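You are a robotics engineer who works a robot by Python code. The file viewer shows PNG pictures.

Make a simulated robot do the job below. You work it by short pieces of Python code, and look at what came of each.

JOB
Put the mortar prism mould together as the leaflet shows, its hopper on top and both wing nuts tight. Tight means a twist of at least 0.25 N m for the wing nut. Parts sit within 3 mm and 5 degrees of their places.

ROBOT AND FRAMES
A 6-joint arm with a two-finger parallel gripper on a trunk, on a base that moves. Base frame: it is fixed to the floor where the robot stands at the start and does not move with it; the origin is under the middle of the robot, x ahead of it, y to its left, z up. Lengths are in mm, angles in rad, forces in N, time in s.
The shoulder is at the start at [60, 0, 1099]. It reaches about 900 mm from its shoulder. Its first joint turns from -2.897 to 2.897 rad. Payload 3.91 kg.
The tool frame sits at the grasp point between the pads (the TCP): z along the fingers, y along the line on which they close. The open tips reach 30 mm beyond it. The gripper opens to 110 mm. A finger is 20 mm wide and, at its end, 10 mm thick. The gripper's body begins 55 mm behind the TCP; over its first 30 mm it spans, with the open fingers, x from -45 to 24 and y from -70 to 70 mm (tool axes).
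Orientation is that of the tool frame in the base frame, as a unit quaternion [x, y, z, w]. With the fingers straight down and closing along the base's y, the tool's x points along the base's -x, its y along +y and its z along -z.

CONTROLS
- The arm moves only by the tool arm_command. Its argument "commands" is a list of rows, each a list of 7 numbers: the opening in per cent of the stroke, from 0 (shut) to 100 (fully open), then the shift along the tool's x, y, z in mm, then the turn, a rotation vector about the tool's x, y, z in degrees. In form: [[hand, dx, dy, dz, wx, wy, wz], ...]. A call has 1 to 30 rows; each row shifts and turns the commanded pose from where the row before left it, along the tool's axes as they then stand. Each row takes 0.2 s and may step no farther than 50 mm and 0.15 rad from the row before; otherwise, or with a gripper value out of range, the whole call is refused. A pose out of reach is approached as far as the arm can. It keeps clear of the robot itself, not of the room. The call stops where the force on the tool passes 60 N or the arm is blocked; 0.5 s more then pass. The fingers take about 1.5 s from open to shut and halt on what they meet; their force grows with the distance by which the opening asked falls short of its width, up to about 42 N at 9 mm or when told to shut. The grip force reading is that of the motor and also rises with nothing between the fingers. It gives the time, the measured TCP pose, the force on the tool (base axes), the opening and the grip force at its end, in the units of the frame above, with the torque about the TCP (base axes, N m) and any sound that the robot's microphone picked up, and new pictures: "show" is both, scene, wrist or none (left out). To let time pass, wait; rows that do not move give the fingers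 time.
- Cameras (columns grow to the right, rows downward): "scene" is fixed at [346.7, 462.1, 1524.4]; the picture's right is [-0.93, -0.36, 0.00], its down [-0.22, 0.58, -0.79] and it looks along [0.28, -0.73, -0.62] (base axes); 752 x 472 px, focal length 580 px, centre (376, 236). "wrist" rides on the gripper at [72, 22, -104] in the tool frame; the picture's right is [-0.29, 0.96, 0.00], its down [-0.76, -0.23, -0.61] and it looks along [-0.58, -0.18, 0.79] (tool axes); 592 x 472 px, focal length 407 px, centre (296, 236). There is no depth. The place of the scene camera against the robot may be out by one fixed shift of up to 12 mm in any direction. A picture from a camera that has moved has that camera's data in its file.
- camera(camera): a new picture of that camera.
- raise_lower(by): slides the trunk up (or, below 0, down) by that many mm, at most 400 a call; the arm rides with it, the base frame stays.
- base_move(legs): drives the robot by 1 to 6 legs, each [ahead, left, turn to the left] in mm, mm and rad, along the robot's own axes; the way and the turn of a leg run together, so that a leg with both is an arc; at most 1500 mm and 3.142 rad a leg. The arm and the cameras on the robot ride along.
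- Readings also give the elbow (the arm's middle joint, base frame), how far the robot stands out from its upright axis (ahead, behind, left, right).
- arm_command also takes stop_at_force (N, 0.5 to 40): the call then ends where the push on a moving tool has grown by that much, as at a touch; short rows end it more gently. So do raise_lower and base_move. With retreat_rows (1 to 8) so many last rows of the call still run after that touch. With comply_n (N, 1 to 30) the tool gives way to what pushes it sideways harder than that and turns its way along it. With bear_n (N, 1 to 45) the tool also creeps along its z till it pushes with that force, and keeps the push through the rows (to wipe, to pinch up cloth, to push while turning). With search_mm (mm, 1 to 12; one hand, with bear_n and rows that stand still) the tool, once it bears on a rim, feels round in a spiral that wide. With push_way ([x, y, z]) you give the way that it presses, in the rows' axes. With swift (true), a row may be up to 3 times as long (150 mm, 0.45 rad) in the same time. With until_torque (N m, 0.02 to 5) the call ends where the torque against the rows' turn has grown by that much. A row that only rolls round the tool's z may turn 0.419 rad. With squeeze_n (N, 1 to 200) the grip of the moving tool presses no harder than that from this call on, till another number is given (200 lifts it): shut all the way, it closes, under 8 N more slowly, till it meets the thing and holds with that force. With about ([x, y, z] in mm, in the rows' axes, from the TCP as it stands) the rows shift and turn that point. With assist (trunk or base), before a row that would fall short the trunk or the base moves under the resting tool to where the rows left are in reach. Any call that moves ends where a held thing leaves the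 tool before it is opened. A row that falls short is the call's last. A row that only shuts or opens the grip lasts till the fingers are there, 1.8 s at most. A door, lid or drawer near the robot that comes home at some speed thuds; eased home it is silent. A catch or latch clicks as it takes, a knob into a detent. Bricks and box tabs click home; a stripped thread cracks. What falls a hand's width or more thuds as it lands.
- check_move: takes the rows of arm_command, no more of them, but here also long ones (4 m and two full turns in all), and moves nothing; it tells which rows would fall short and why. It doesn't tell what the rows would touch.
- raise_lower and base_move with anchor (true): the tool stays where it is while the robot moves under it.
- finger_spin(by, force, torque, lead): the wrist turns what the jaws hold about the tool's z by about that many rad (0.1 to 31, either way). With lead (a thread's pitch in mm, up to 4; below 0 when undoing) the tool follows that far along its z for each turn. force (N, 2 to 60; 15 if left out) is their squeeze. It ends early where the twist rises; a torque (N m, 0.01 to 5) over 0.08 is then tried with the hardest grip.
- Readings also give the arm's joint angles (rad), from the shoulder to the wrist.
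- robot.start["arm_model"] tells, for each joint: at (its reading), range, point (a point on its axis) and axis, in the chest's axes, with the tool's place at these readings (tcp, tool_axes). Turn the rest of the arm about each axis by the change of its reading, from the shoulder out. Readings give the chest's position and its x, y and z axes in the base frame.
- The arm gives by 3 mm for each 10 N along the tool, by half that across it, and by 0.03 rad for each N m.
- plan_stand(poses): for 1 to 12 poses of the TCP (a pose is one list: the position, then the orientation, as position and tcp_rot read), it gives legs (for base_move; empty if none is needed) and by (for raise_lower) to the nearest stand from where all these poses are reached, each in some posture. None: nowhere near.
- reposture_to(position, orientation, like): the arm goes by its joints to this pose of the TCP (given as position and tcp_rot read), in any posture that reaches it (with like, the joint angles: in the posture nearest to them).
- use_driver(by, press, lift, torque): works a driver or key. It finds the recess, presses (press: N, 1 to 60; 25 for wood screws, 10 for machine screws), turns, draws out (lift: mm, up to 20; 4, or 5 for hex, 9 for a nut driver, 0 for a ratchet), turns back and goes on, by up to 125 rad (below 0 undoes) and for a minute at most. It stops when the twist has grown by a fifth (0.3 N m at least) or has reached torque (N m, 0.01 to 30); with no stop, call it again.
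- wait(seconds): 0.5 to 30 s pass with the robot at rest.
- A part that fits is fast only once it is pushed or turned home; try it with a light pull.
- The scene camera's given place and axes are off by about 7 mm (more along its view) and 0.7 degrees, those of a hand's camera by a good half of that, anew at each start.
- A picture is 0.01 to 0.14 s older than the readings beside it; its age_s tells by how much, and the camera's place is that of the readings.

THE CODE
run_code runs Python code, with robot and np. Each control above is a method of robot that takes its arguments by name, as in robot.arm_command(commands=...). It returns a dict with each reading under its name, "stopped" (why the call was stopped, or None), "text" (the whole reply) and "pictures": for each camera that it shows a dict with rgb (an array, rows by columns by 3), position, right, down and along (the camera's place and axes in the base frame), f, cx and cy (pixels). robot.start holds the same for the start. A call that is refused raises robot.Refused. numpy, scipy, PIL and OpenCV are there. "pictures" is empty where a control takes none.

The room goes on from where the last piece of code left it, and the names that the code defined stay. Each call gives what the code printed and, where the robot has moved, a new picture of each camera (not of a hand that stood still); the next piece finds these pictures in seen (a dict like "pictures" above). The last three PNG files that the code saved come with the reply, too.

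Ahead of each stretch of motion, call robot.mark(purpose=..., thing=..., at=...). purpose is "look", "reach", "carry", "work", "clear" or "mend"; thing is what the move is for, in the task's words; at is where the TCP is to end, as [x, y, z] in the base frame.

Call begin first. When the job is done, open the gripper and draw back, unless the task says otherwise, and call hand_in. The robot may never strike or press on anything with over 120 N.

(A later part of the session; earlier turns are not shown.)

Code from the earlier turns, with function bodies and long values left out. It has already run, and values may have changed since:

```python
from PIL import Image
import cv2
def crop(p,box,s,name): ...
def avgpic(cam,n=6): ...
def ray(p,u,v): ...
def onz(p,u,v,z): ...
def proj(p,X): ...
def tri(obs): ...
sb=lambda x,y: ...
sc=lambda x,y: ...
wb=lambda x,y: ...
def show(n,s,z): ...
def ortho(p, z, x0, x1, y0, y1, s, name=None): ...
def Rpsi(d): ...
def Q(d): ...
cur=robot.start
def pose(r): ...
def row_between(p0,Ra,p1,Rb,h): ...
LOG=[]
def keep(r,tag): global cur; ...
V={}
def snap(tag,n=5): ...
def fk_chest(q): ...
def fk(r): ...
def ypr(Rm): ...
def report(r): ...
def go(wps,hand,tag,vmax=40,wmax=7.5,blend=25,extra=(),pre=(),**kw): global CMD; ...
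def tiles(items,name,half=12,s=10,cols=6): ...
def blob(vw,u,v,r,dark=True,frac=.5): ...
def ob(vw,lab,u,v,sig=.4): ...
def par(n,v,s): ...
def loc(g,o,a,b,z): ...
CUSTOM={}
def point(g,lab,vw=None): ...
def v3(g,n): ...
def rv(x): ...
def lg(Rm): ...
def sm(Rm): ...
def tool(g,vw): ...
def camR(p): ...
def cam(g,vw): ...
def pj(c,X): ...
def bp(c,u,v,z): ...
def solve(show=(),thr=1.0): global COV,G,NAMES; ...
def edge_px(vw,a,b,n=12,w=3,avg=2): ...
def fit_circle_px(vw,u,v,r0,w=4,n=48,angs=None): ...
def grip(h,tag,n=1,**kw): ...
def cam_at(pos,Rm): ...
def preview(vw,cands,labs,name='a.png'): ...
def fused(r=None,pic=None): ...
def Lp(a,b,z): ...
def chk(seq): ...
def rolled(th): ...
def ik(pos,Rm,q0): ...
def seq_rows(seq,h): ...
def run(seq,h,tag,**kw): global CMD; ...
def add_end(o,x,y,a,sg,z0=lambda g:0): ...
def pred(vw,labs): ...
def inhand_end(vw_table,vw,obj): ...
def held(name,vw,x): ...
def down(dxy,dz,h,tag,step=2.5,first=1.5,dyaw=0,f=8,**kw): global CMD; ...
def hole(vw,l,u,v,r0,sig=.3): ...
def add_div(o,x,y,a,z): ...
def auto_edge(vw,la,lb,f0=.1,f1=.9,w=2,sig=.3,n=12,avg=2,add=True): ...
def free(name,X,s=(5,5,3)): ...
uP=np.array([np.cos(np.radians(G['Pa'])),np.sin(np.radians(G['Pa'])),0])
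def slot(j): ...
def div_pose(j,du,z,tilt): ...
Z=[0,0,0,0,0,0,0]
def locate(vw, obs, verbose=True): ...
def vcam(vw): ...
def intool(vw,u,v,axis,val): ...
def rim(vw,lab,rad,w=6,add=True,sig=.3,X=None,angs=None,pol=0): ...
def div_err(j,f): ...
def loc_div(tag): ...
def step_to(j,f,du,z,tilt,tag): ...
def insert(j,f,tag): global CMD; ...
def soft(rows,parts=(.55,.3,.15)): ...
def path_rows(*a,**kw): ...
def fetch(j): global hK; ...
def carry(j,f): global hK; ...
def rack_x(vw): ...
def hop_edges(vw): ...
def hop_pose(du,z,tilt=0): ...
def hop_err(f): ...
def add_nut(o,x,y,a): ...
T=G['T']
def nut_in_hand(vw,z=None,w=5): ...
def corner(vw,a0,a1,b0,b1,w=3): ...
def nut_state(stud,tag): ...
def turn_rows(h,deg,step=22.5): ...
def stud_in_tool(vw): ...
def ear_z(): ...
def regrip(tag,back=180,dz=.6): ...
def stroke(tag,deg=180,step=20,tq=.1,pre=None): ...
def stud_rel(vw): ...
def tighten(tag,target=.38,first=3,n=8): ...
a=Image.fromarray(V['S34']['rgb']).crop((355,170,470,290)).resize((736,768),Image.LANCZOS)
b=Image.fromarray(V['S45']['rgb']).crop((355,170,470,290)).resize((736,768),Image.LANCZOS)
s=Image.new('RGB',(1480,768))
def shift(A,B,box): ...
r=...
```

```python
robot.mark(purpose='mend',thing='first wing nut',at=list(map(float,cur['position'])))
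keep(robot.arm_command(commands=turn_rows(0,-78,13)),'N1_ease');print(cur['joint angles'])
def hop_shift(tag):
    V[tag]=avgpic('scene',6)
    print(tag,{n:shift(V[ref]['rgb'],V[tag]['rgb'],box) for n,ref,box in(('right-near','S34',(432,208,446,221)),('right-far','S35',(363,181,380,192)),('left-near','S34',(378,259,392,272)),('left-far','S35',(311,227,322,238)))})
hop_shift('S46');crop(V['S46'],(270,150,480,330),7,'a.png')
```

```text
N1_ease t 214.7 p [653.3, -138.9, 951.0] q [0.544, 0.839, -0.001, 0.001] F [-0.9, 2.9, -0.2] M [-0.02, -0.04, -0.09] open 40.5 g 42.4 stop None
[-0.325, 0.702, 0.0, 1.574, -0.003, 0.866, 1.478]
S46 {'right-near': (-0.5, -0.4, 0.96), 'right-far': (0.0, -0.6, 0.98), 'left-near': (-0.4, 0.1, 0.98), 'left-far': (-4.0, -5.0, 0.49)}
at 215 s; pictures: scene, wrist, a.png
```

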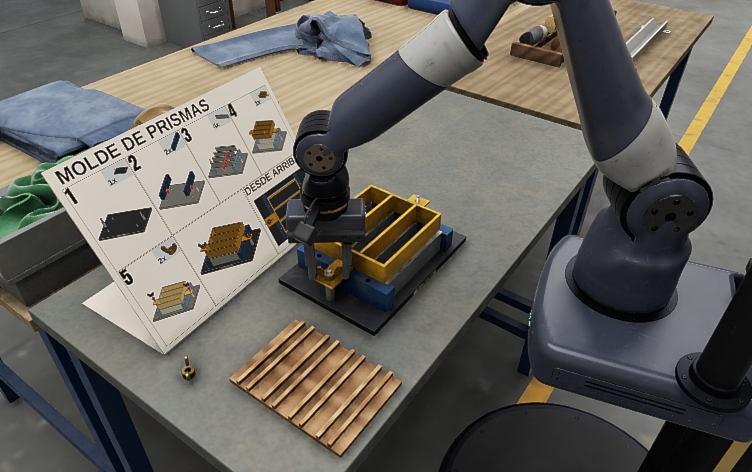

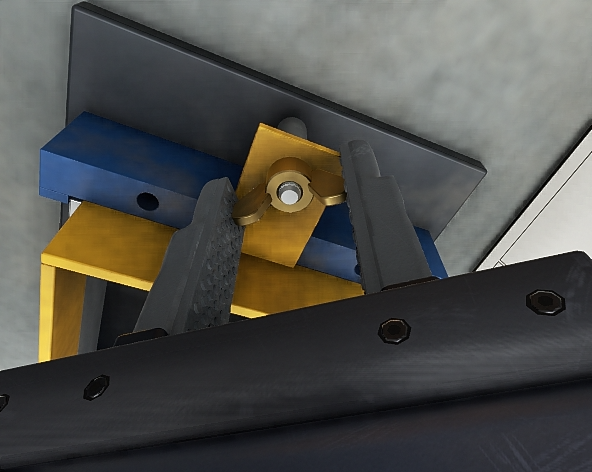

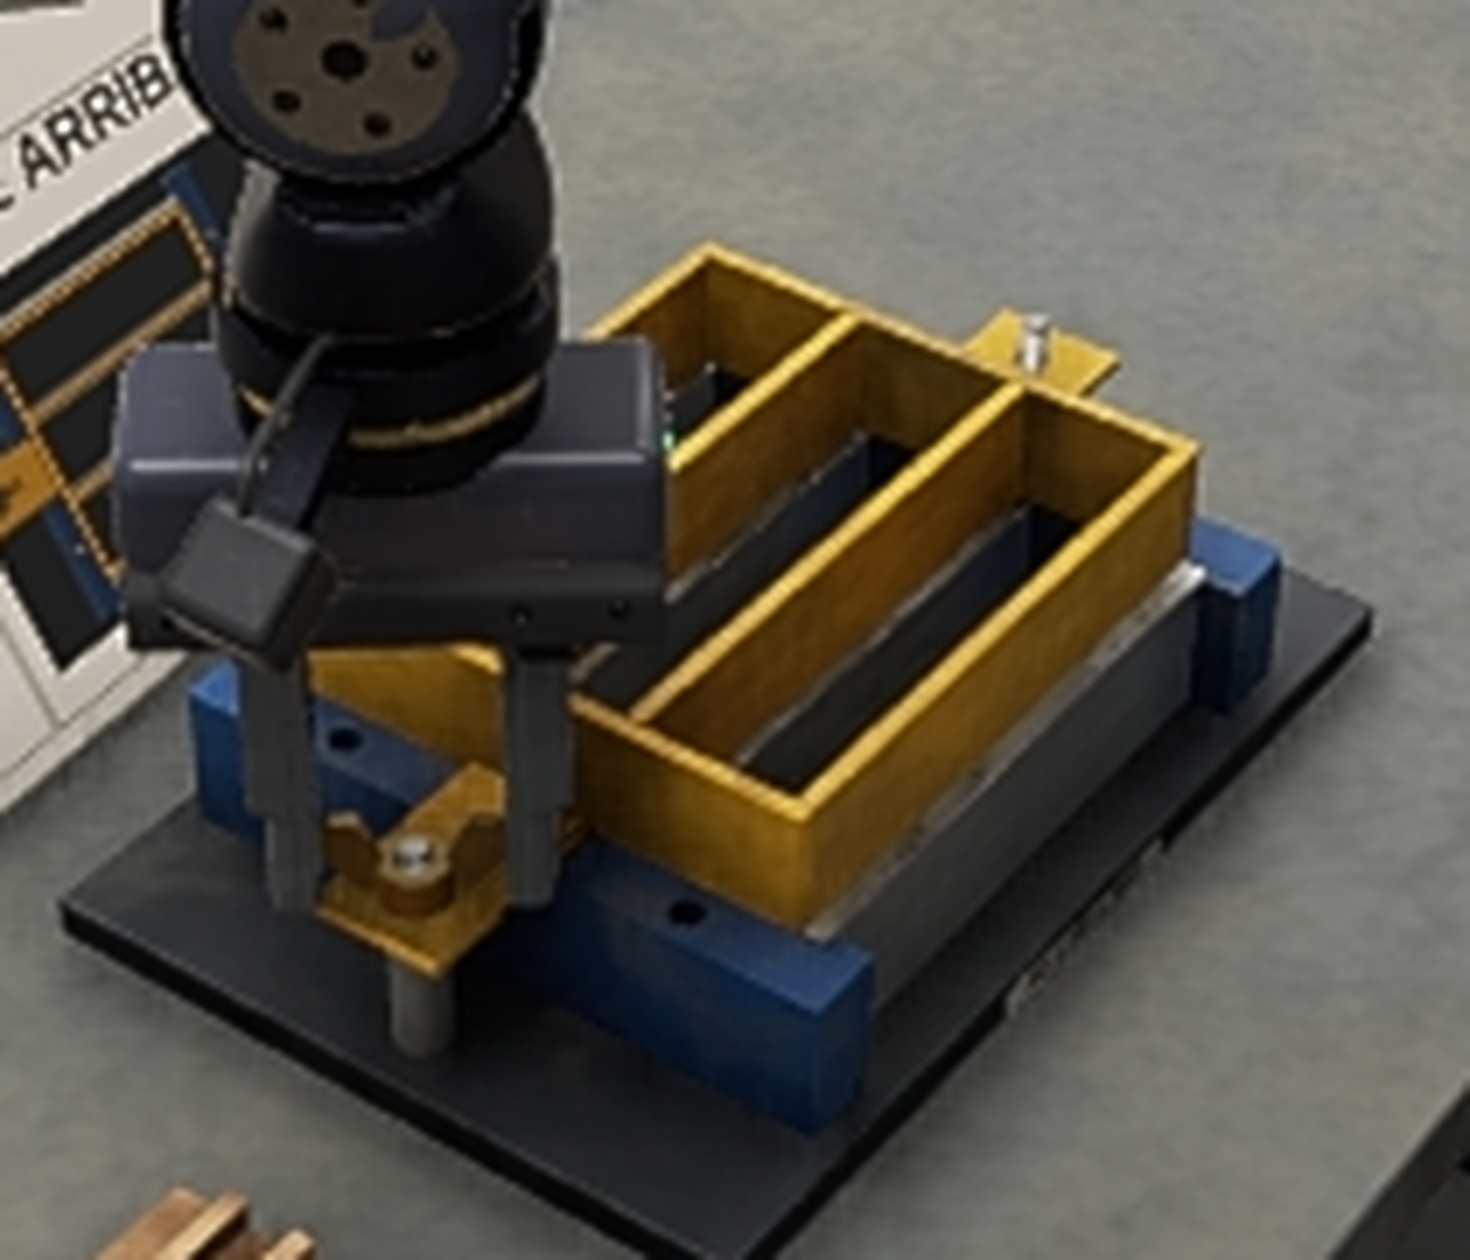

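```python
keep(robot.arm_command(commands=turn_rows(0,-32,11)+[[44,0,0,0,0,0,0]]),'N1_ease2');print(cur['joint angles'])
hop_shift('S47')
f=fused();CMD=[f[0]-[0,.3,0],f[1]];yaw1=ypr(f[1])[0];print(CMD[0],yaw1)
cN=loc(G,'N2',0,0,37);yN=G['N2a']-90
wps=[(CMD[0]+[0,0,32],CMD[1]),(cN+[0,0,60]-uP*25,yN-5),(cN+[0,0,28],yN)]
rows,_=path_rows(wps,50,vmax=28,blend=12);t=robot.check_move(commands=rows)['text'];print(len(rows),t)
if t.startswith('every'):
    robot.mark(purpose='reach',thing='second wing nut',at=list(map(float,cN)))
    go(wps,lambda f:44 if f<.3 else 49,'N2_high',vmax=28,blend=12)
    p=snap('w50');crop(p,(170,90,420,280),6,'a.png');f=fused();print(f[0]-cN,ypr(f[1]),cur['joint angles'])
    print(pred('w50',['N2_c']));hop_shift('S48')
```

```text
N1_ease2 t 215.8 p [655.7, -139.2, 950.3] q [0.287, 0.958, -0.001, 0.002] F [0.1, -0.6, 0.2] M [-0.01, -0.01, -0.03] open 48.9 g 0.2 stop None
[-0.323, 0.7, 0.0, 1.574, -0.003, 0.866, 0.911]
S47 {'right-near': (-0.4, -0.1, 0.97), 'right-far': (0.0, -0.2, 0.98), 'left-near': (-0.3, 0.0, 0.99), 'left-far': (2.4, -5.0, 0.49)}
[ 655.18 -139.73  950.59] -33.41282789989681
15 every row is in reach
N2_high t 219.5 p [780.6, 68.3, 922.6] q [-0.326, 0.946, 0.0, -0.001] F [0.5, -0.1, 0.1] M [0.02, -0.02, 0.0] open 53.9 g 0.1 stop None
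   cmd [781.68  67.28 923.92] [38.36  0.   -0.  ] | meas-cmd [-1.08  1.02 -1.32] [38.03  0.11 -0.04] | fk-cmd [-0.37 -0.15 -1.85] [37.97  0.18 -0.18] chest [170.2, -282.4, 1098.1]
w50 cam in tool [  72.26   20.25 -104.25] [-25.72 -34.81 102.59]
[-0.71  0.25 26.54] [38.    0.13 -0.1 ] [-0.562, 1.248, 0.0, 0.578, 0.0, 1.318, -0.098]
[('w50', 'N2_c', np.float64(289.77894761422885), np.float64(158.59100286894164))]
S48 {'right-near': (-0.4, -0.1, 0.97), 'right-far': (0.0, -0.2, 0.98), 'left-near': (-0.3, 0.0, 0.98), 'left-far': (0.0, 0.0, 0.99)}
at 220 s; pictures: scene, wrist, a.png
```

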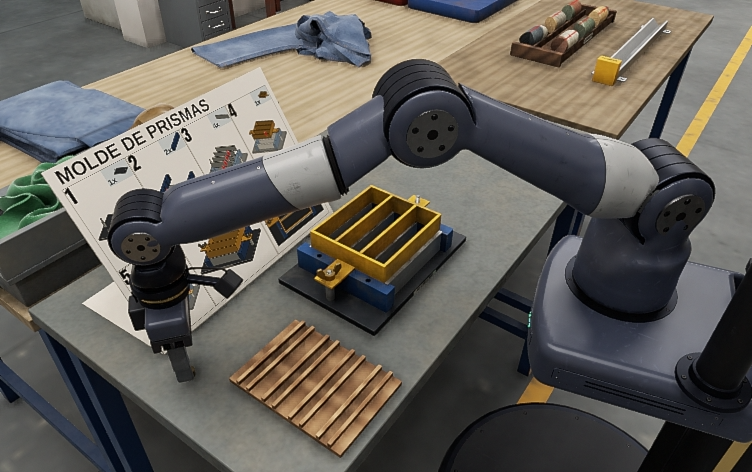

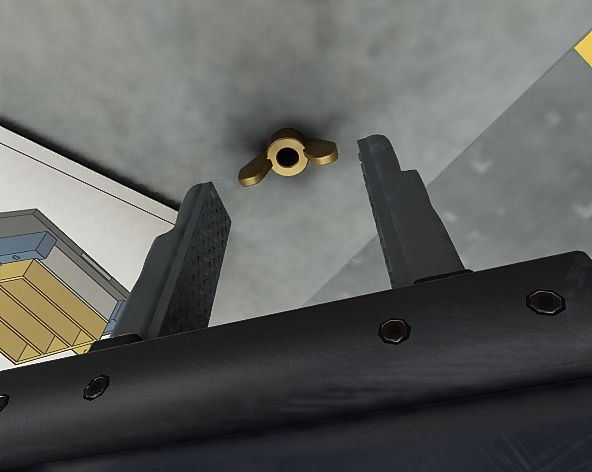

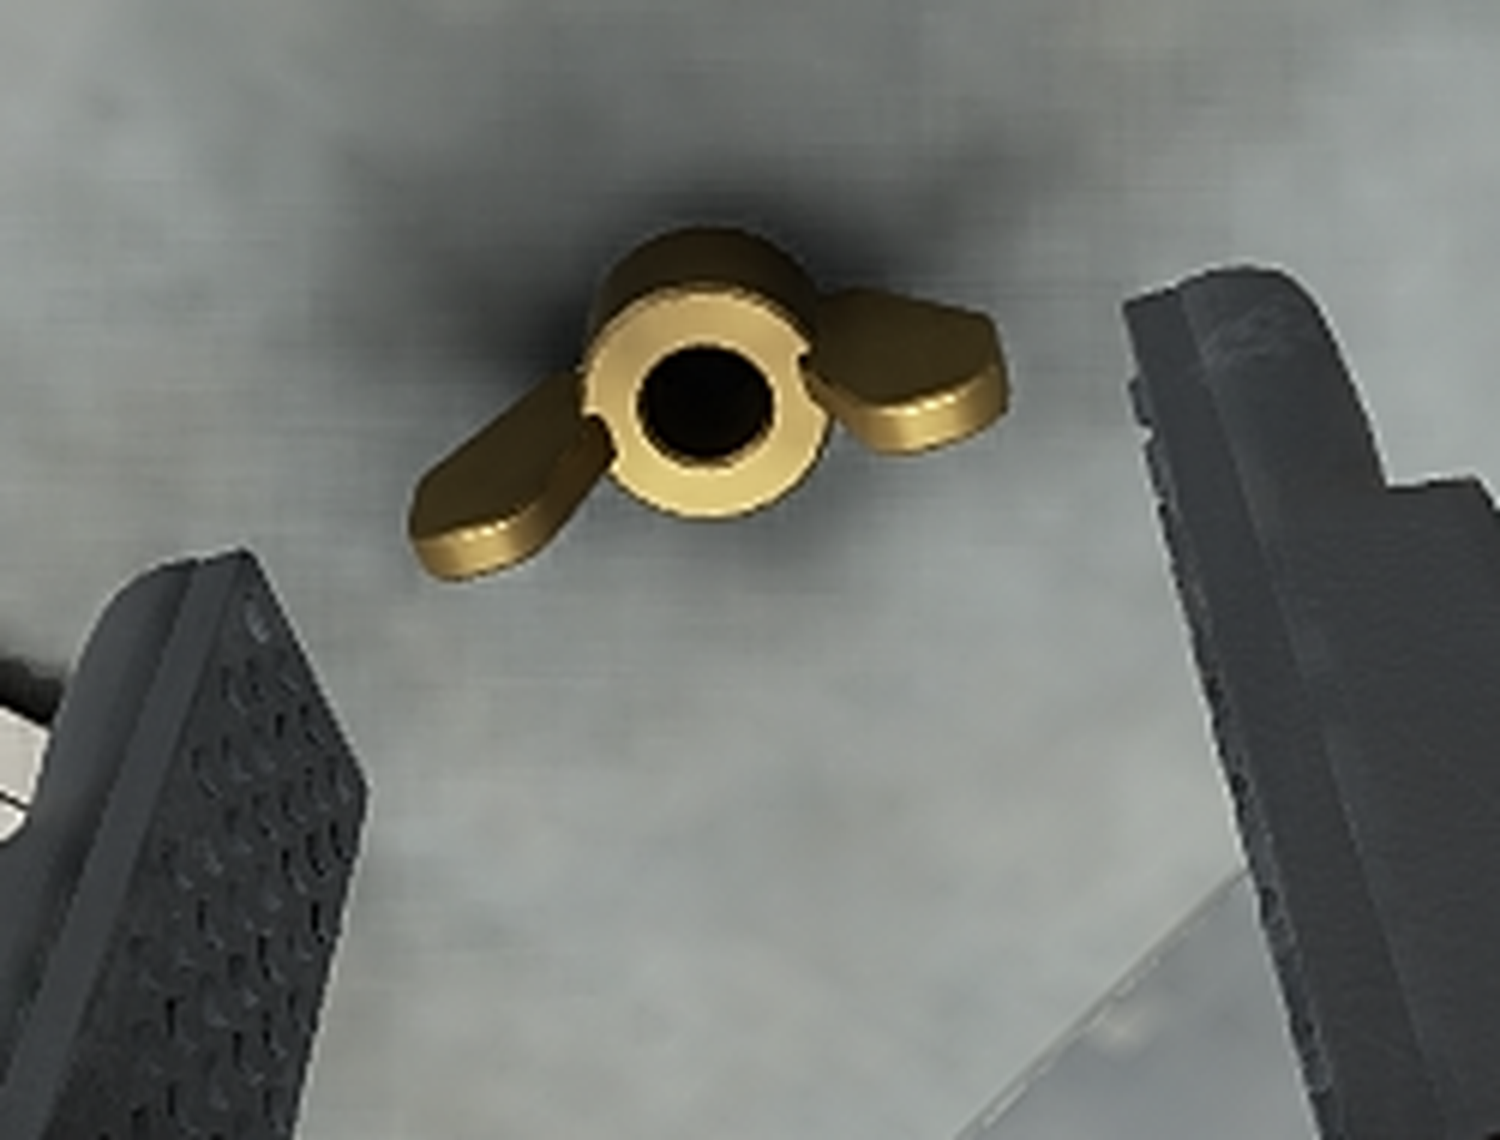

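```python
o=rim('w50','N2_c',4.6,pol=1,w=5,add=False);f=fused();c=cam_at(*f);X=bp(c,o[1],o[2],T+G['nh'])
a=bp(c,170+990/6,90+318/6,T+13);b=bp(c,170+416/6,90+488/6,T+13);an=np.degrees(np.arctan2(*(a-b)[1::-1]));print(X,an)
off=f[0]-CMD[0];cN=np.r_[X[:2],T+37]
go([(cN-off,an-90+.2)],47,'N2_down',vmax=12)
p=snap('w51',3);f=fused();hN=np.array([0,0,f[0][2]-T]);h=nut_in_hand('w51',w=7);print(h,hN)
if abs(h[0])<1.5 and abs(h[1])<2:
    hN[:2]=[h[0],0]
    robot.mark(purpose='carry',thing='second wing nut',at=list(map(float,loc(G,'P',-128,0,60+37))))
    yS=130
    go([(CMD[0]+[0,0,60],CMD[1]),(loc(G,'P',190,-30,101+37),65),(loc(G,'P',-118,7,101+37),yS-1),(loc(G,'P',-123,6,86+37.5),yS)],0,'N2_carry',vmax=28,blend=30,pre=[Z,Z])
    p=snap('w52');crop(p,(170,70,420,260),6,'a.png');f=fused();print(f[0]-CMD[0],ypr(f[1]),cur['joint angles'])
    print(nut_in_hand('w52'));it=pred('w52',['st_1']);print(it);tiles(it,'b.png',half=18,s=10,cols=2)
```

```text
w50 N2_c px [287.58 157.89] shift [-2.2 -0.7  0.3] score 9.8 48
[781.71  66.31 870.  ] 128.83435764396376
N2_down t 221.0 p [782.4, 66.4, 896.9] q [-0.334, 0.943, -0.001, -0.003] F [-1.0, 0.0, 0.2] M [0.01, -0.04, 0.01] open 50.6 g 0.0 stop None
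   cmd [782.42  66.06 897.38] [39.03  0.   -0.  ] | meas-cmd [-0.02  0.34 -0.48] [39.01  0.29 -0.22] | fk-cmd [-0.    0.29 -0.55] [38.94  0.18 -0.18] chest [170.2, -282.3, 1098.1]
w51 cam in tool [  71.85   22.54 -103.75] [-25.71 -34.87 102.61]
w51 nut px [289.98 189.54] shift [0.2 0.8 0.3] score 7.9 48
[-0.34 -0.03 26.69] [ 0.    0.   37.78]
N2_carry t 227.7 p [583.5, -379.6, 982.7] q [0.905, -0.426, -0.002, -0.002] F [0.1, -0.1, 0.4] M [-0.02, -0.01, 0.05] open 40.6 g 41.7 stop None
   cmd [ 584.76 -379.99  982.42] [130.   0.  -0.] | meas-cmd [-1.26  0.39  0.28] [129.59   0.11   0.3 ] | fk-cmd [-2.04  0.61  0.99] [129.57   0.09   0.07] chest [168.6, -283.4, 1099.1]
w52 cam in tool [  72.55   20.93 -104.03] [-25.83 -34.46 102.57]
[-1.12  0.3   0.25] [129.61   0.13   0.15] [0.269, 0.473, 0.0, 1.836, 0.002, 0.834, -2.529]
w52 nut px [289.97 187.81] shift [-0.1 -1.7  0.5] score 5.3 48
[ 0.35  0.18 26.69]
[('w52', 'st_1', np.float64(283.93310175601937), np.float64(136.46906626496607))]
at 228 s; pictures: scene, wrist, a.png, b.png
```

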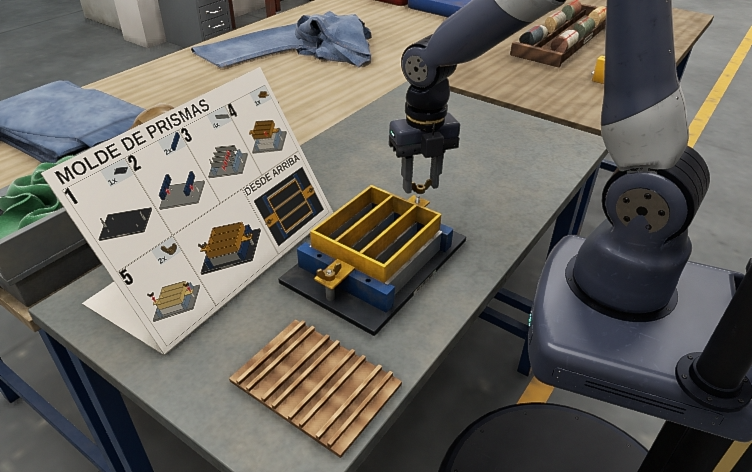

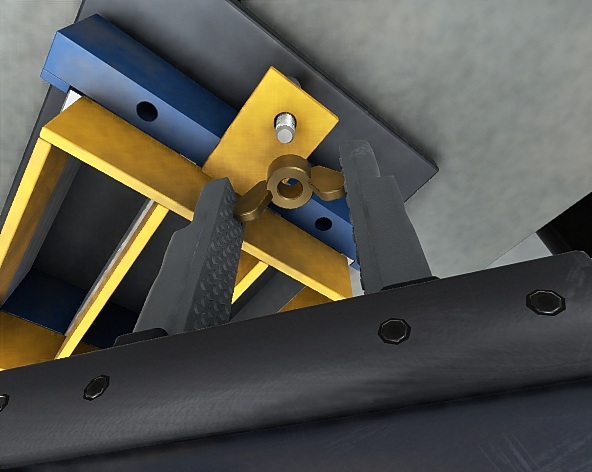

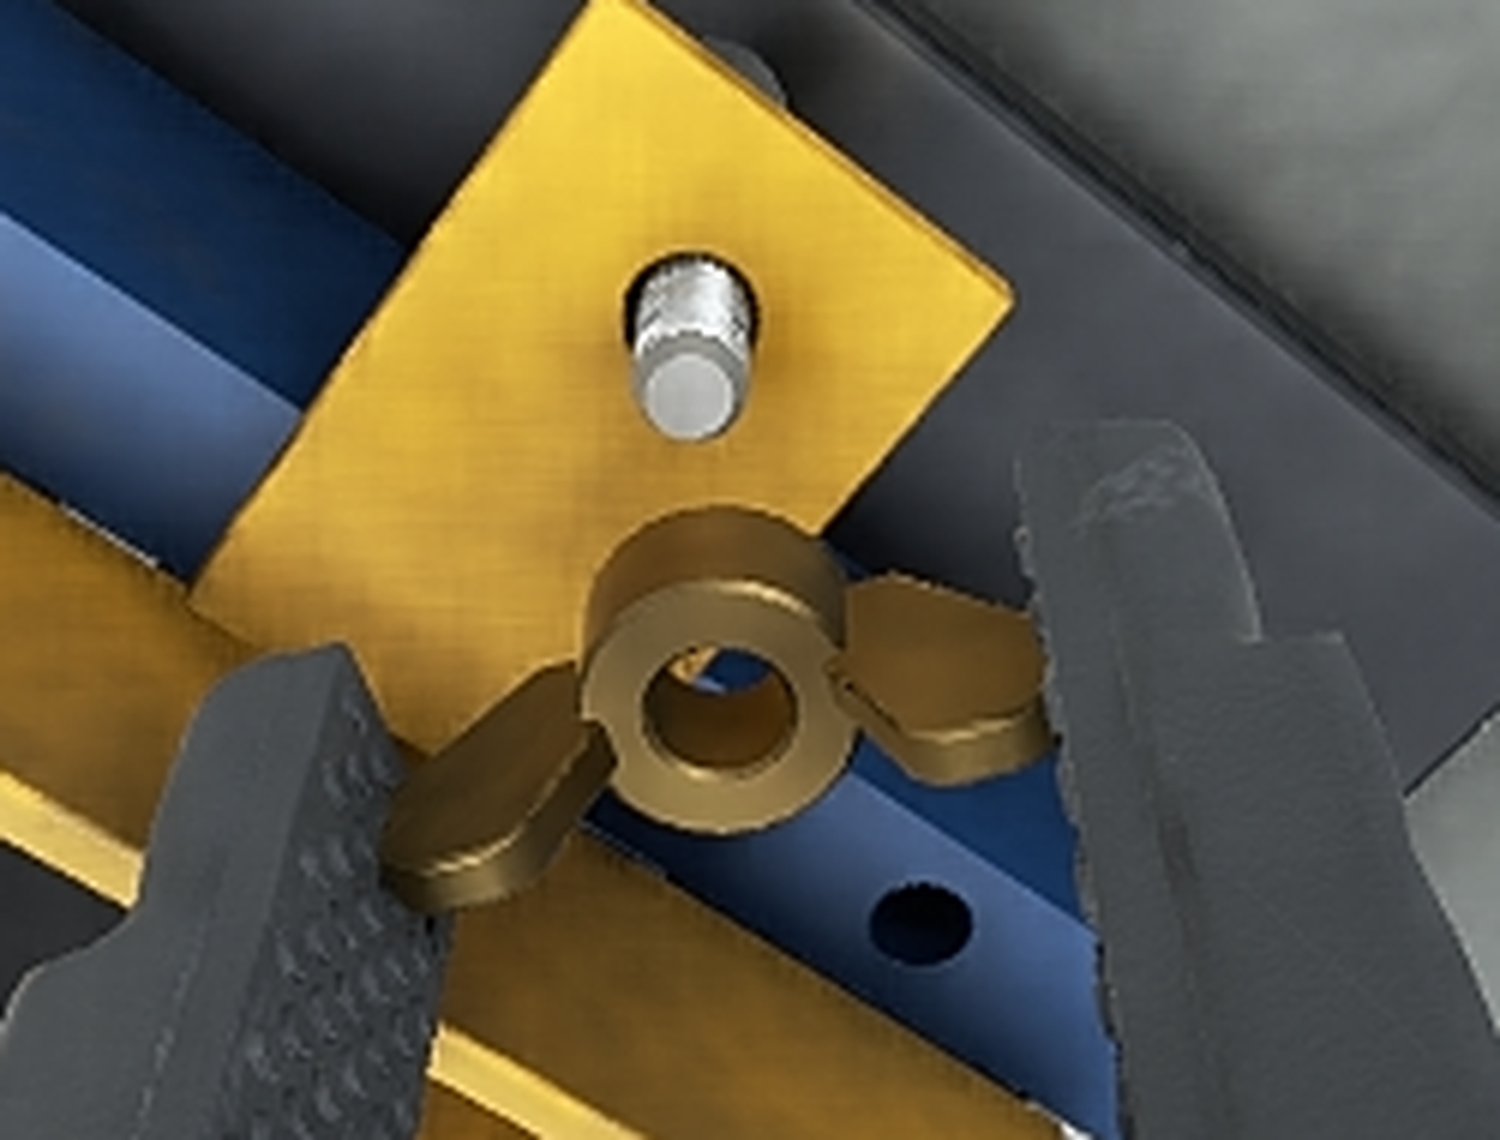

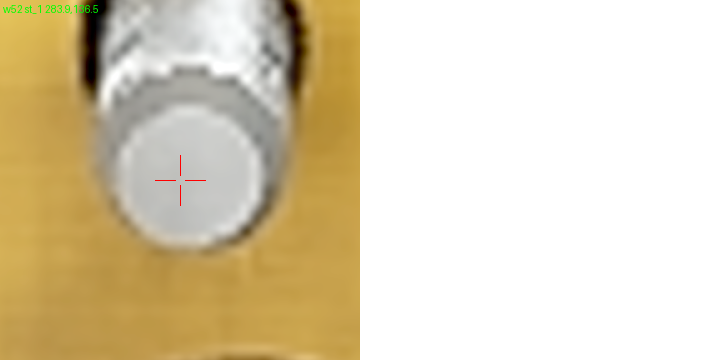

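```python
hN=np.array([.15,.12,38.1])
oh=[rim('w52',l,4.6,pol=1,w=4,add=False) for l in('D_h1','D_h2')]
f=locate('w52',[('st_1',284.9,136.1,.25)]+[(l,u,v,1.2) for l,u,v,s in oh]);print(f[0]-CMD[0])
for l,u,v,s in oh: CUSTOM[l+'n']=(lambda X:lambda g,vw:X)(bp(cam_at(*f),u,v,T+52))
off=(f[0]-CMD[0])*.5+np.array([-.2,.2,-.2])
Rw=Rpsi(yS);want=point(G,'st_1')+[0,0,2.5]-Rw@hN
go([(want-off+[0,0,6],Rw),(want-off,Rw)],0,'N2_pre',vmax=8,blend=5)
p=snap('w53');f=locate('w53',[rim('w53','D_h2n',4.6,pol=1,w=5,add=False)]);err=want-f[0];print(err,ypr(f[1]))
if np.abs(err[:2]).max()<1.3:
    down(err[:2]*.8,14,0,'N2_on',step=1.3,first=1,f=4)
    f=nut_state('st_1','w54');print(nut_in_hand('w54'))
crop(V[list(V)[-1]],(170,90,420,280),5,'a.png')
```

```text
w52 D_h1 px [323.5  224.23] shift [ 0.9 -0.9 -0.2] score 6.4 48
w52 D_h2 px [147.16 111.68] shift [ 0.8 -1.3 -0.2] score 7.5 48
locate [ 0.29  0.27  0.08  0.01 -0.    0.  ] [-0.17 -0.15 -0.16  0.49  0.04  0.75]
[-0.83  0.57  0.33]
N2_pre t 229.1 p [587.3, -387.9, 970.5] q [0.905, -0.426, -0.002, -0.002] F [0.5, -0.8, -0.2] M [0.03, 0.0, 0.02] open 40.6 g 42.0 stop None
   cmd [ 589.91 -386.6   969.38] [130.   0.  -0.] | meas-cmd [-2.61 -1.3   1.12] [129.59   0.11   0.3 ] | fk-cmd [-2.89  0.13  0.41] [129.68   0.26   0.12] chest [168.6, -283.5, 1099.1]
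w53 cam in tool [  72.69   20.13 -103.93] [-25.72 -34.49 102.54]
w53 D_h2n px [146.33 143.21] shift [ 2.2  0.1 -0.3] score 7.5 48
locate [ 0.75  0.14  0.23  0.   -0.02 -0.  ] [-0.47  0.01]
[ 0.76  1.32 -1.04] [129.65   0.14   0.17]
at 229 s; pictures: scene, wrist, a.png
```

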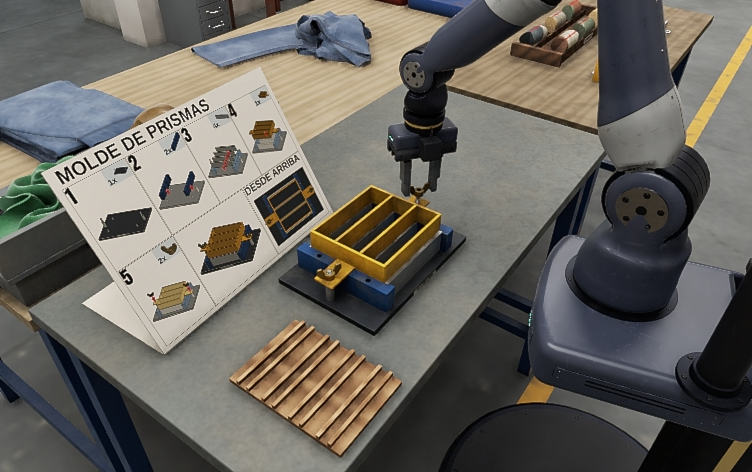

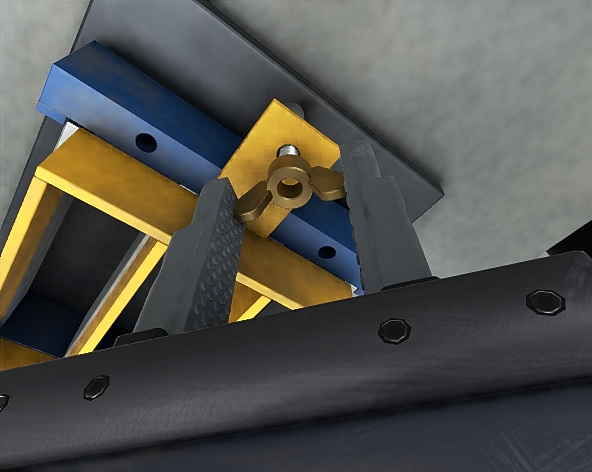

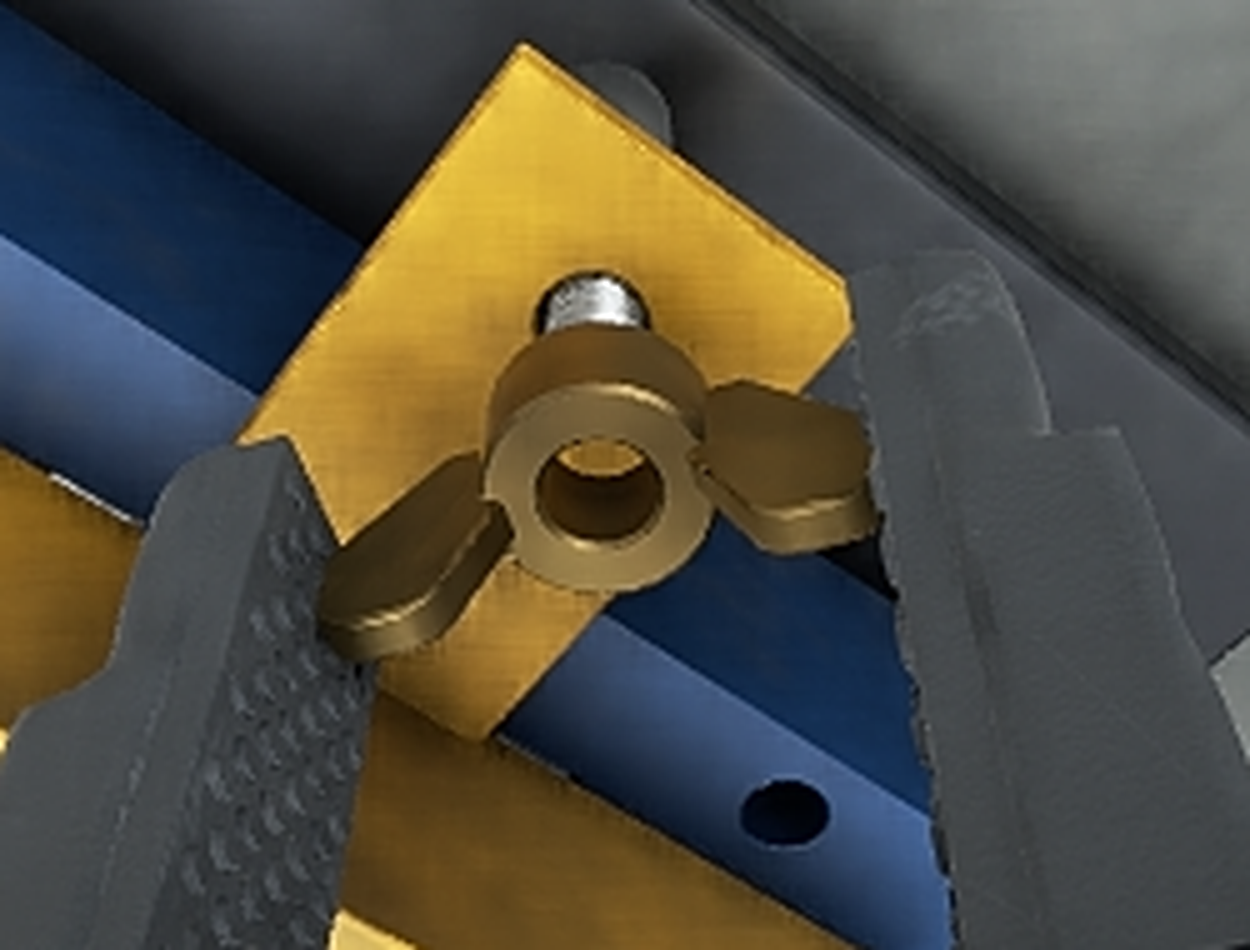

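```python
f=locate('w53',[rim('w53',l,4.6,pol=1,w=5,add=False) for l in('D_h1n','D_h2n')]);err=want-f[0];print(err)
down(err[:2]*.75,14.5,0,'N2_on',step=1.3,first=.7,f=4.5)
f=nut_state('st_1','w54');print(nut_in_hand('w54'))
crop(V['w54'],(170,90,420,280),5,'a.png')
```

```text
w53 D_h1n px [327.16 252.75] shift [ 2.4  0.1 -0.3] score 6.6 48
w53 D_h2n px [146.33 143.21] shift [ 2.2  0.1 -0.3] score 7.5 48
locate [ 0.91  0.46 -0.19  0.01 -0.01 -0.03] [-1.06  0.07  0.23 -0.09]
[ 0.6   1.01 -0.62]
N2_on t 230.6 p [588.7, -385.4, 967.7] q [0.905, -0.426, -0.001, 0.0] F [0.2, -1.6, 1.2] M [-0.05, -0.02, 0.0] open 40.6 g 41.9 stop stopped in row 5: the force on the tool changed by as much as was asked; the commanded pose now lies on the row's line, as far along as the tool got
   cmd [ 590.36 -385.84  954.88] [130.   0.  -0.] | meas-cmd [-1.66  0.44 12.82] [129.59   0.1    0.05] | fk-cmd [-1.76  0.48 13.01] [129.59   0.06  -0.02] chest [168.6, -283.6, 1099.1]
time: 230.6
position: [588.7, -385.4, 967.7]
tcp_rot: [0.905, -0.426, -0.001, 0.0]
ft_force: [0.2, -1.6, 1.2]
wrist_torque: [-0.05, -0.02, 0.0]
opening: 40.6
grasp_force: 41.9
joint angles: [0.279, 0.522, 0.0, 1.824, 0.0, 0.796, -2.538]
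elbow: [377.5, -325.2, 1427.0]
joints allow a turn about the tool's z of: [5.411, -0.349]
trunk travel left (down, up): [-539.0, 51.0]
robot x, y, heading: [166.2, -283.4, 0.003]
stands out: [479.0, 296.0, 296.0, 296.0]
chest position: [168.6, -283.6, 1099.1]
chest axes: [[1.0, 0.0026, -0.0006], [-0.0026, 1.0, 0.0], [0.0006, 0.0, 1.0]]
stopped in row 5: the force on the tool changed by as much as was asked; the commanded pose now lies on the row's line, as far along as the tool got
   at [ 589.09 -385.89  967.59] [129.57   0.12   0.02] z-T 108.66466213843103
w54 cam in tool [  73.58   21.51 -103.92] [-25.88 -34.75 102.62]
   nut bottom vs stud top (u,b,z) 0.16 0.35 0.74 ypr [129.57   0.12   0.02] j7 -2.538 meanF None
w54 nut px [289.99 187.96] shift [-0.   0.1  0.3] score 5.7 48
[ 0.11  0.11 27.02]
at 231 s; pictures: scene, wrist, a.png
```

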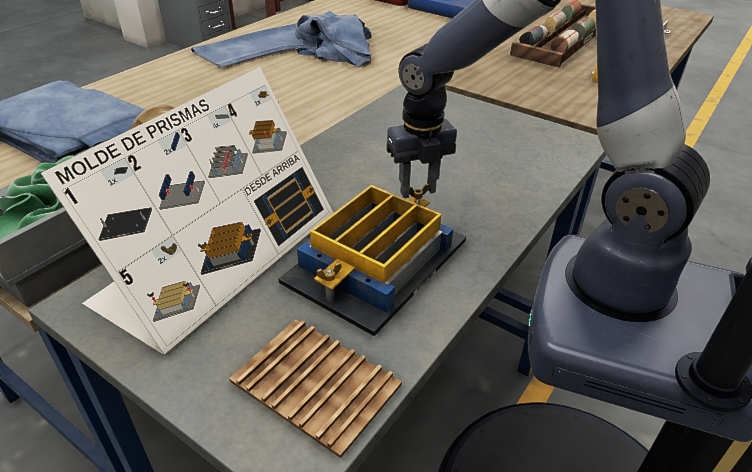

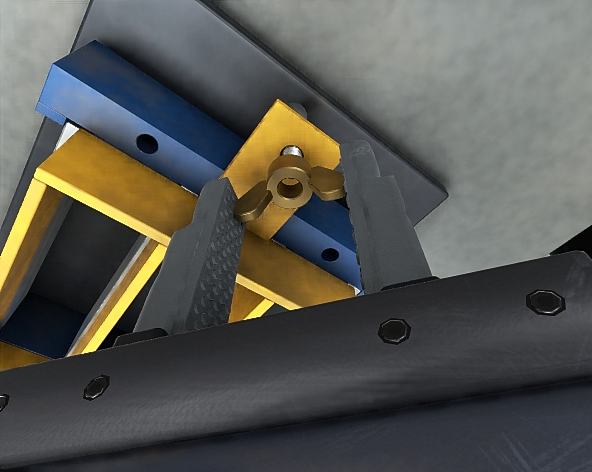

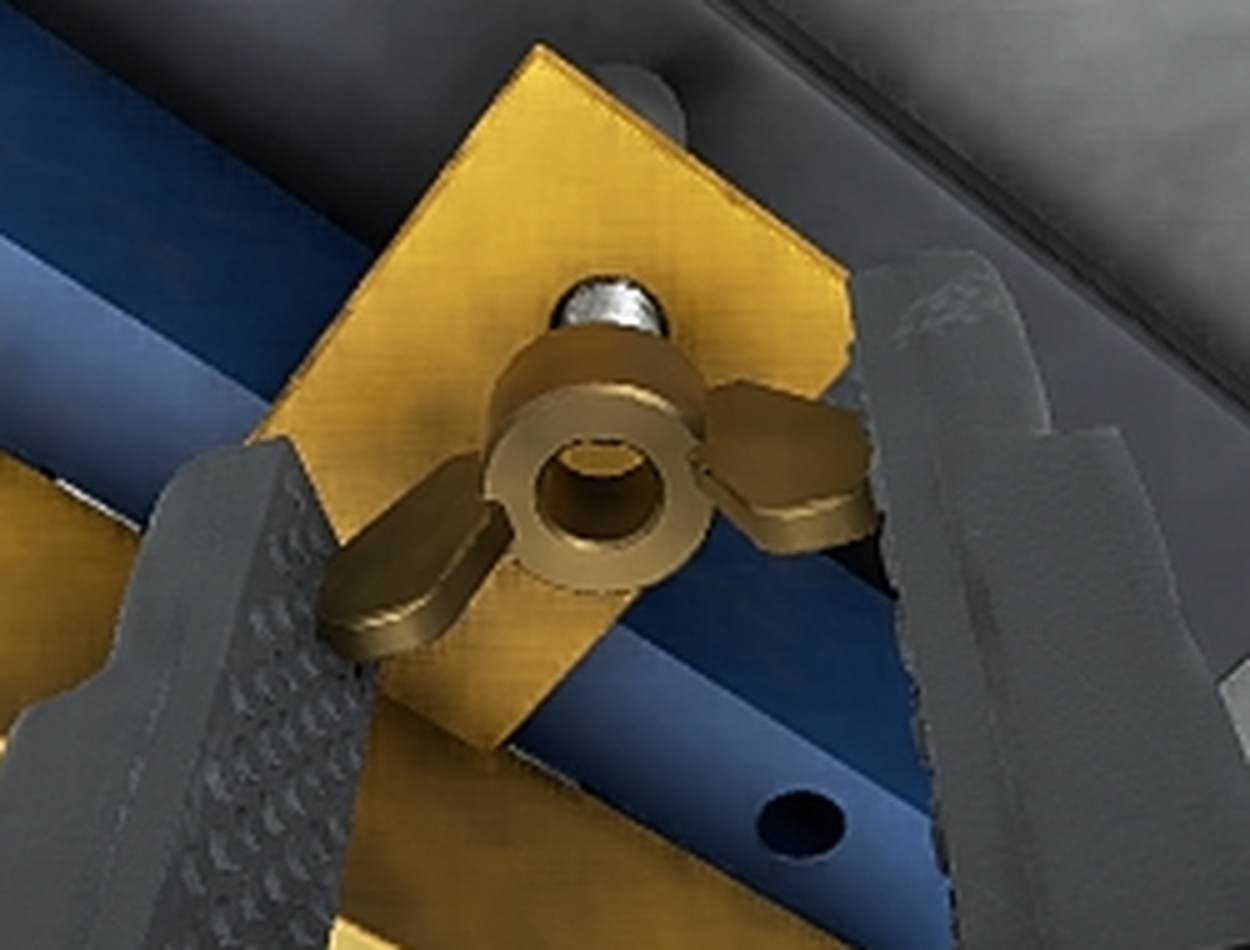

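```python
oh=[rim('w54',l,4.6,pol=1,w=5,add=False) for l in('D_h1n','D_h2n')]
f=locate('w54',oh);print('stud in tool',f[1].T@(point(G,'st_1')-f[0]),hN)
f9=locate('w39',[('ear2',242.3,126.0,.3)]);print('first nut: stud in tool',f9[1].T@(point(G,'st_2')-f9[0]))
for vw,z in(('w38',37.2),('w51',38.1),('w52',38.1),('w54',38.1)):
    ff=fused(V[vw]['r'],V[vw]);ya=ypr(ff[1])[0]
    t=rim(vw,'top',8.55,w=3,add=False,X=ff[0]+ff[1]@[0,0,z-11.1],angs=ya-17+np.linspace(-60,60,25));b=rim(vw,'bot',8.55,w=3,add=False,X=ff[0]+ff[1]@[0,0,z],angs=ya+163+np.linspace(-60,60,25))
    print(intool(0,t[1],t[2],2,z-11.1),intool(0,b[1],b[2],2,z))
tiles([(w,'',290,172) for w in('w39','w53','w54')],'a.png',half=48,s=5,cols=3)
```

```text
w54 D_h1n px [330.25 254.92] shift [ 1.4  0.3 -0.3] score 6.4 48
w54 D_h2n px [147.25 144.06] shift [ 1.1  0.2 -0.2] score 7.5 48
locate [ 0.5   0.25 -0.26  0.   -0.01 -0.01] [-0.71 -0.11  0.24  0.01]
stud in tool [ 0.4   0.6  38.58] [ 0.15  0.12 38.1 ]
locate [ 0.01 -0.01 -0.01 -0.   -0.   -0.  ] [ 0.   -0.01]
first nut: stud in tool [-0.17  0.19 39.31]
w38 top px [288.86 191.27] shift [-0.9  1.7  0.2] score 4.6 25
w38 bot px [289.75 176.21] shift [-0.5  1.4  0.1] score 7.1 25
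[-0.59 -0.53 26.1 ] [-0.53 -0.37 37.2 ]
w51 top px [290.6  190.91] shift [ 0.8  2.6 -1.2] score 7.6 25
w51 bot px [291.18 173.39] shift [ 0.9 -0.3 -1.4] score 3.2 25
[-1.14 -0.05 27.  ] [ 0.02  0.37 38.1 ]
w52 top px [289.5  190.81] shift [-0.3  2.5 -1.4] score 7.2 25
w52 bot px [290.48 174.79] shift [0.2 1.1 0.5] score 6.3 25
[-0.98 -0.43 27.  ] [-0.48 -0.07 38.1 ]
w54 top px [290.7  189.51] shift [ 0.9  1.2 -0.7] score 5.3 25
w54 bot px [290.18 173.99] shift [-0.1  0.3 -0.3] score 5.8 25
[-0.58  0.16 27.  ] [-0.11 -0.08 38.1 ]
at 231 s; pictures: a.png
```

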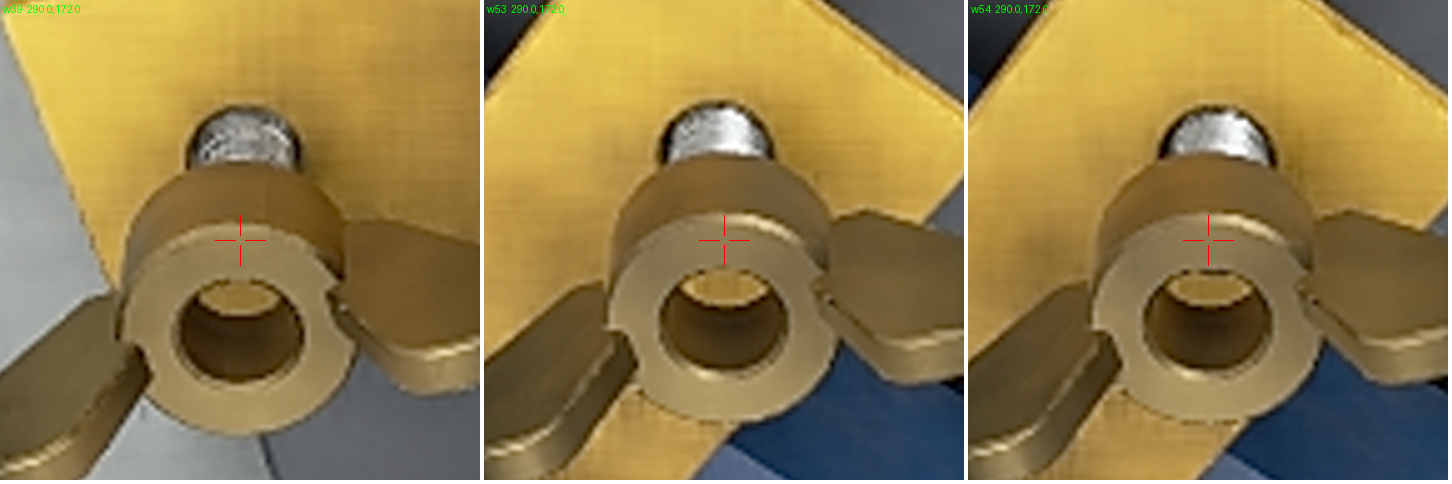

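```python
d=f[1]@np.array([.4,.55,0])
down(d[:2],11.5,0,'N2_on2',step=1.2,first=0.0,f=5)
f=nut_state('st_1','w55');print(nut_in_hand('w55'))
crop(V['w55'],(170,90,420,280),5,'a.png')
```

```text
N2_on2 t 232.1 p [588.3, -386.0, 967.9] q [0.905, -0.426, -0.001, -0.001] F [0.8, 0.7, 1.7] M [0.0, -0.04, -0.01] open 40.6 g 42.2 stop stopped in row 5: the force on the tool changed by as much as was asked; the commanded pose now lies on the row's line, as far along as the tool got
   cmd [ 588.92 -386.55  956.09] [129.57   0.12   0.02] | meas-cmd [-0.62  0.55 11.81] [129.59   0.05   0.15] | fk-cmd [-1.09  1.98 11.39] [129.63   0.14   0.12] chest [168.6, -283.4, 1099.1]
time: 232.1
position: [588.3, -386.0, 967.9]
tcp_rot: [0.905, -0.426, -0.001, -0.001]
ft_force: [0.8, 0.7, 1.7]
wrist_torque: [0.0, -0.04, -0.01]
opening: 40.6
grasp_force: 42.2
joint angles: [0.279, 0.522, 0.0, 1.826, 0.003, 0.796, -2.541]
elbow: [377.5, -325.2, 1427.0]
joints allow a turn about the tool's z of: [5.411, -0.349]
trunk travel left (down, up): [-539.0, 51.0]
robot x, y, heading: [166.2, -283.3, 0.003]
stands out: [478.0, 296.0, 296.0, 296.0]
chest position: [168.6, -283.4, 1099.1]
chest axes: [[1.0, 0.0025, -0.0006], [-0.0025, 1.0, -0.0002], [0.0006, 0.0003, 1.0]]
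stopped in row 5: the force on the tool changed by as much as was asked; the commanded pose now lies on the row's line, as far along as the tool got
   at [ 588.42 -385.85  967.63] [129.61   0.08   0.14] z-T 108.7085534601182
w55 cam in tool [  72.63   21.26 -103.81] [-25.78 -34.75 102.54]
   nut bottom vs stud top (u,b,z) 0.1 0.99 0.78 ypr [129.61   0.08   0.14] j7 -2.541 meanF None
w55 nut px [289.99 187.86] shift [-0.  -0.   0.5] score 5.6 48
[ 0.15  0.12 27.02]
at 232 s; pictures: scene, wrist, a.png
```

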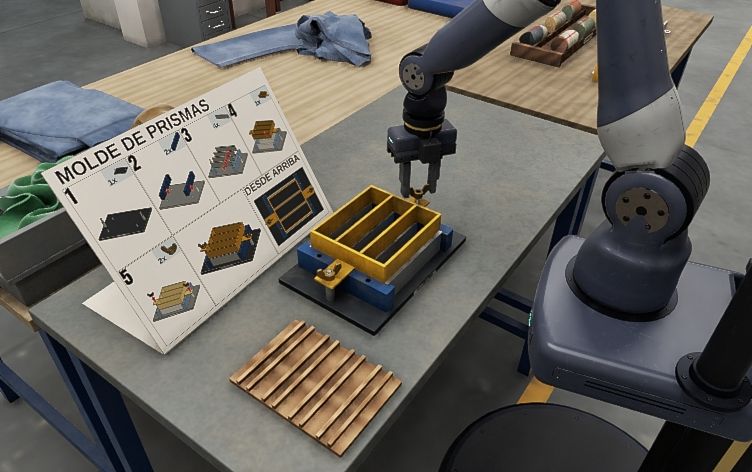

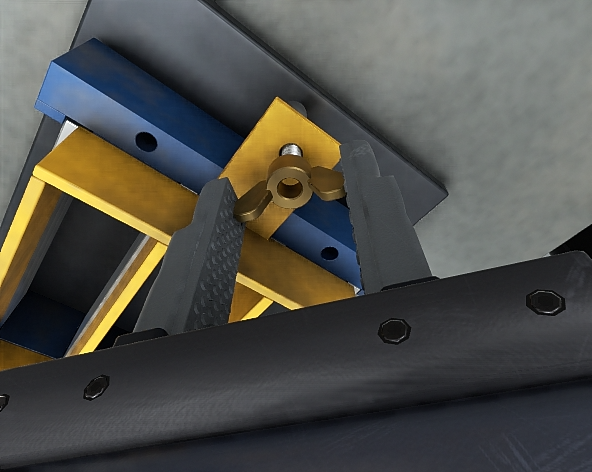

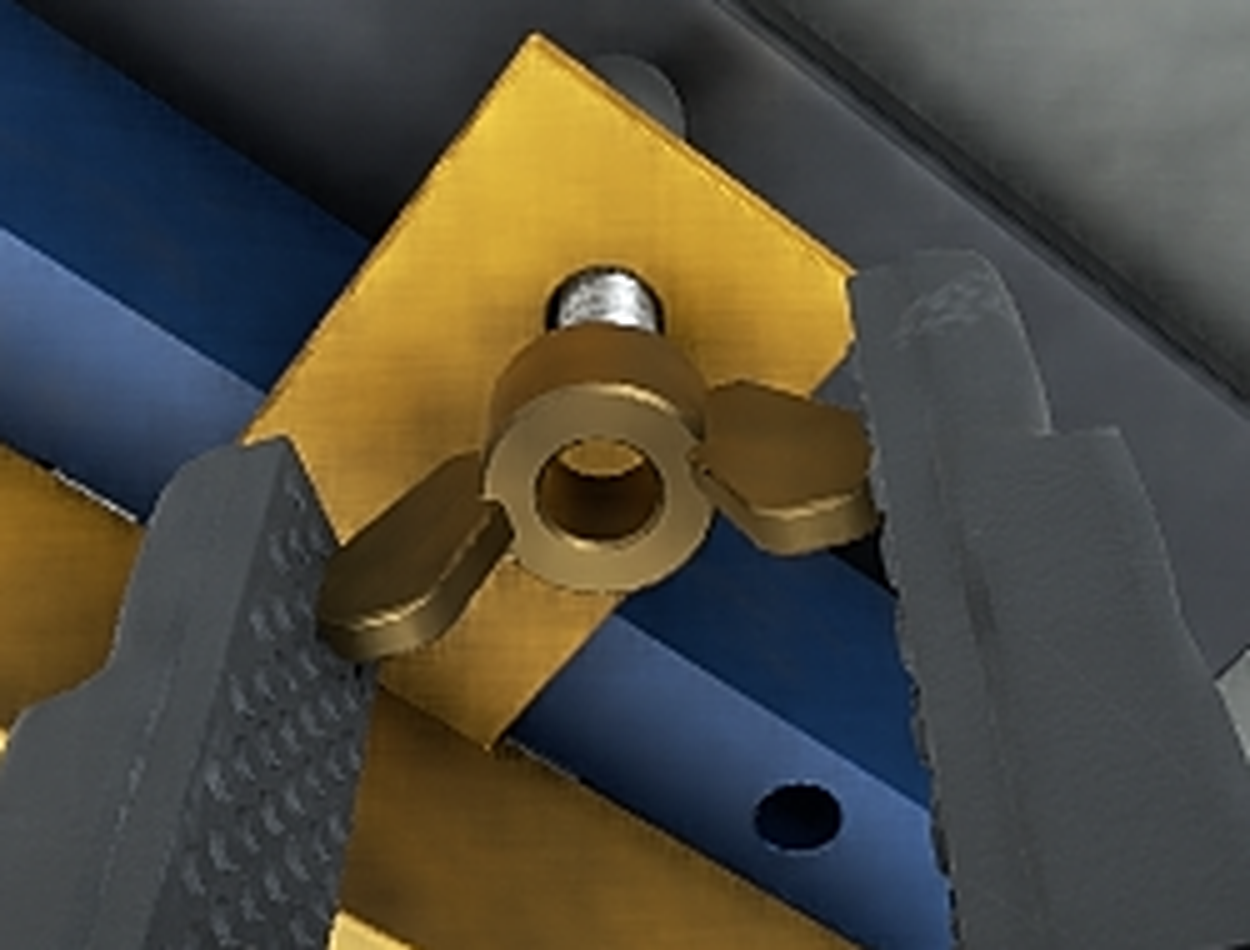

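```python
oh=[rim('w55',l,4.6,pol=1,w=5,add=False) for l in('D_h1n','D_h2n')]
f=locate('w55',oh);s=f[1].T@(point(G,'st_1')-f[0]);print('stud in tool',s)
s2=intool(0,*pj(cam_at(*f),point(G,'st_1')),2,38.1);print(s2)
d=(s[:2]+s2[:2])/2-[0,.05];print(d);n=6
r=keep(robot.arm_command(commands=[[0,float(d[0]*1.1/n),float(d[1]*1.1/n),0,0,0,0]]*n+[Z]*3,bear_n=2),'N2_on3');print(r['text'])
f=nut_state('st_1','w56');print(nut_in_hand('w56'))
crop(V['w56'],(170,90,420,280),5,'a.png')
```

```text
w55 D_h1n px [329.78 253.53] shift [ 2.  -0.4 -0.3] score 6.5 48
w55 D_h2n px [146.39 142.12] shift [ 1.6 -0.7 -0.3] score 7.4 48
locate [ 0.61  0.65 -0.13  0.01 -0.01 -0.02] [-0.97  0.    0.3   0.13]
stud in tool [ 1.13  0.52 38.75]
[ 1.46  0.63 38.1 ]
[1.29 0.53]
N2_on3 t 234.2 p [588.1, -386.2, 964.2] q [0.905, -0.426, -0.001, -0.001] F [1.5, 0.3, 0.8] M [0.02, -0.03, -0.01] open 40.6 g 41.8 stop None
time: 234.2
position: [588.1, -386.2, 964.2]
tcp_rot: [0.905, -0.426, -0.001, -0.001]
ft_force: [1.5, 0.3, 0.8]
mean force: [1.2, 0.65, -0.27]
wrist_torque: [0.02, -0.03, -0.01]
opening: 40.6
grasp_force: 41.8
joint angles: [0.284, 0.531, 0.0, 1.829, 0.003, 0.784, -2.546]
elbow: [380.8, -328.3, 1427.5]
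joints allow a turn about the tool's z of: [5.411, -0.349]
trunk travel left (down, up): [-539.0, 51.0]
robot x, y, heading: [166.2, -283.3, 0.003]
stands out: [478.0, 296.0, 296.0, 296.0]
chest position: [168.7, -283.4, 1099.1]
chest axes: [[1.0, 0.0026, -0.0007], [-0.0026, 1.0, -0.0002], [0.0007, 0.0002, 1.0]]
w56 cam in tool [  73.15   22.21 -103.02] [-25.67 -34.74 102.63]
   nut bottom vs stud top (u,b,z) -0.89 1.13 -3.32 ypr [129.58   0.06   0.12] j7 -2.546 meanF [1.2, 0.65, -0.27]
w56 nut px [289.99 187.66] shift [-0.  -0.2  0.3] score 5.8 48
[ 0.23  0.15 27.02]
at 234 s; pictures: scene, wrist, a.png
```

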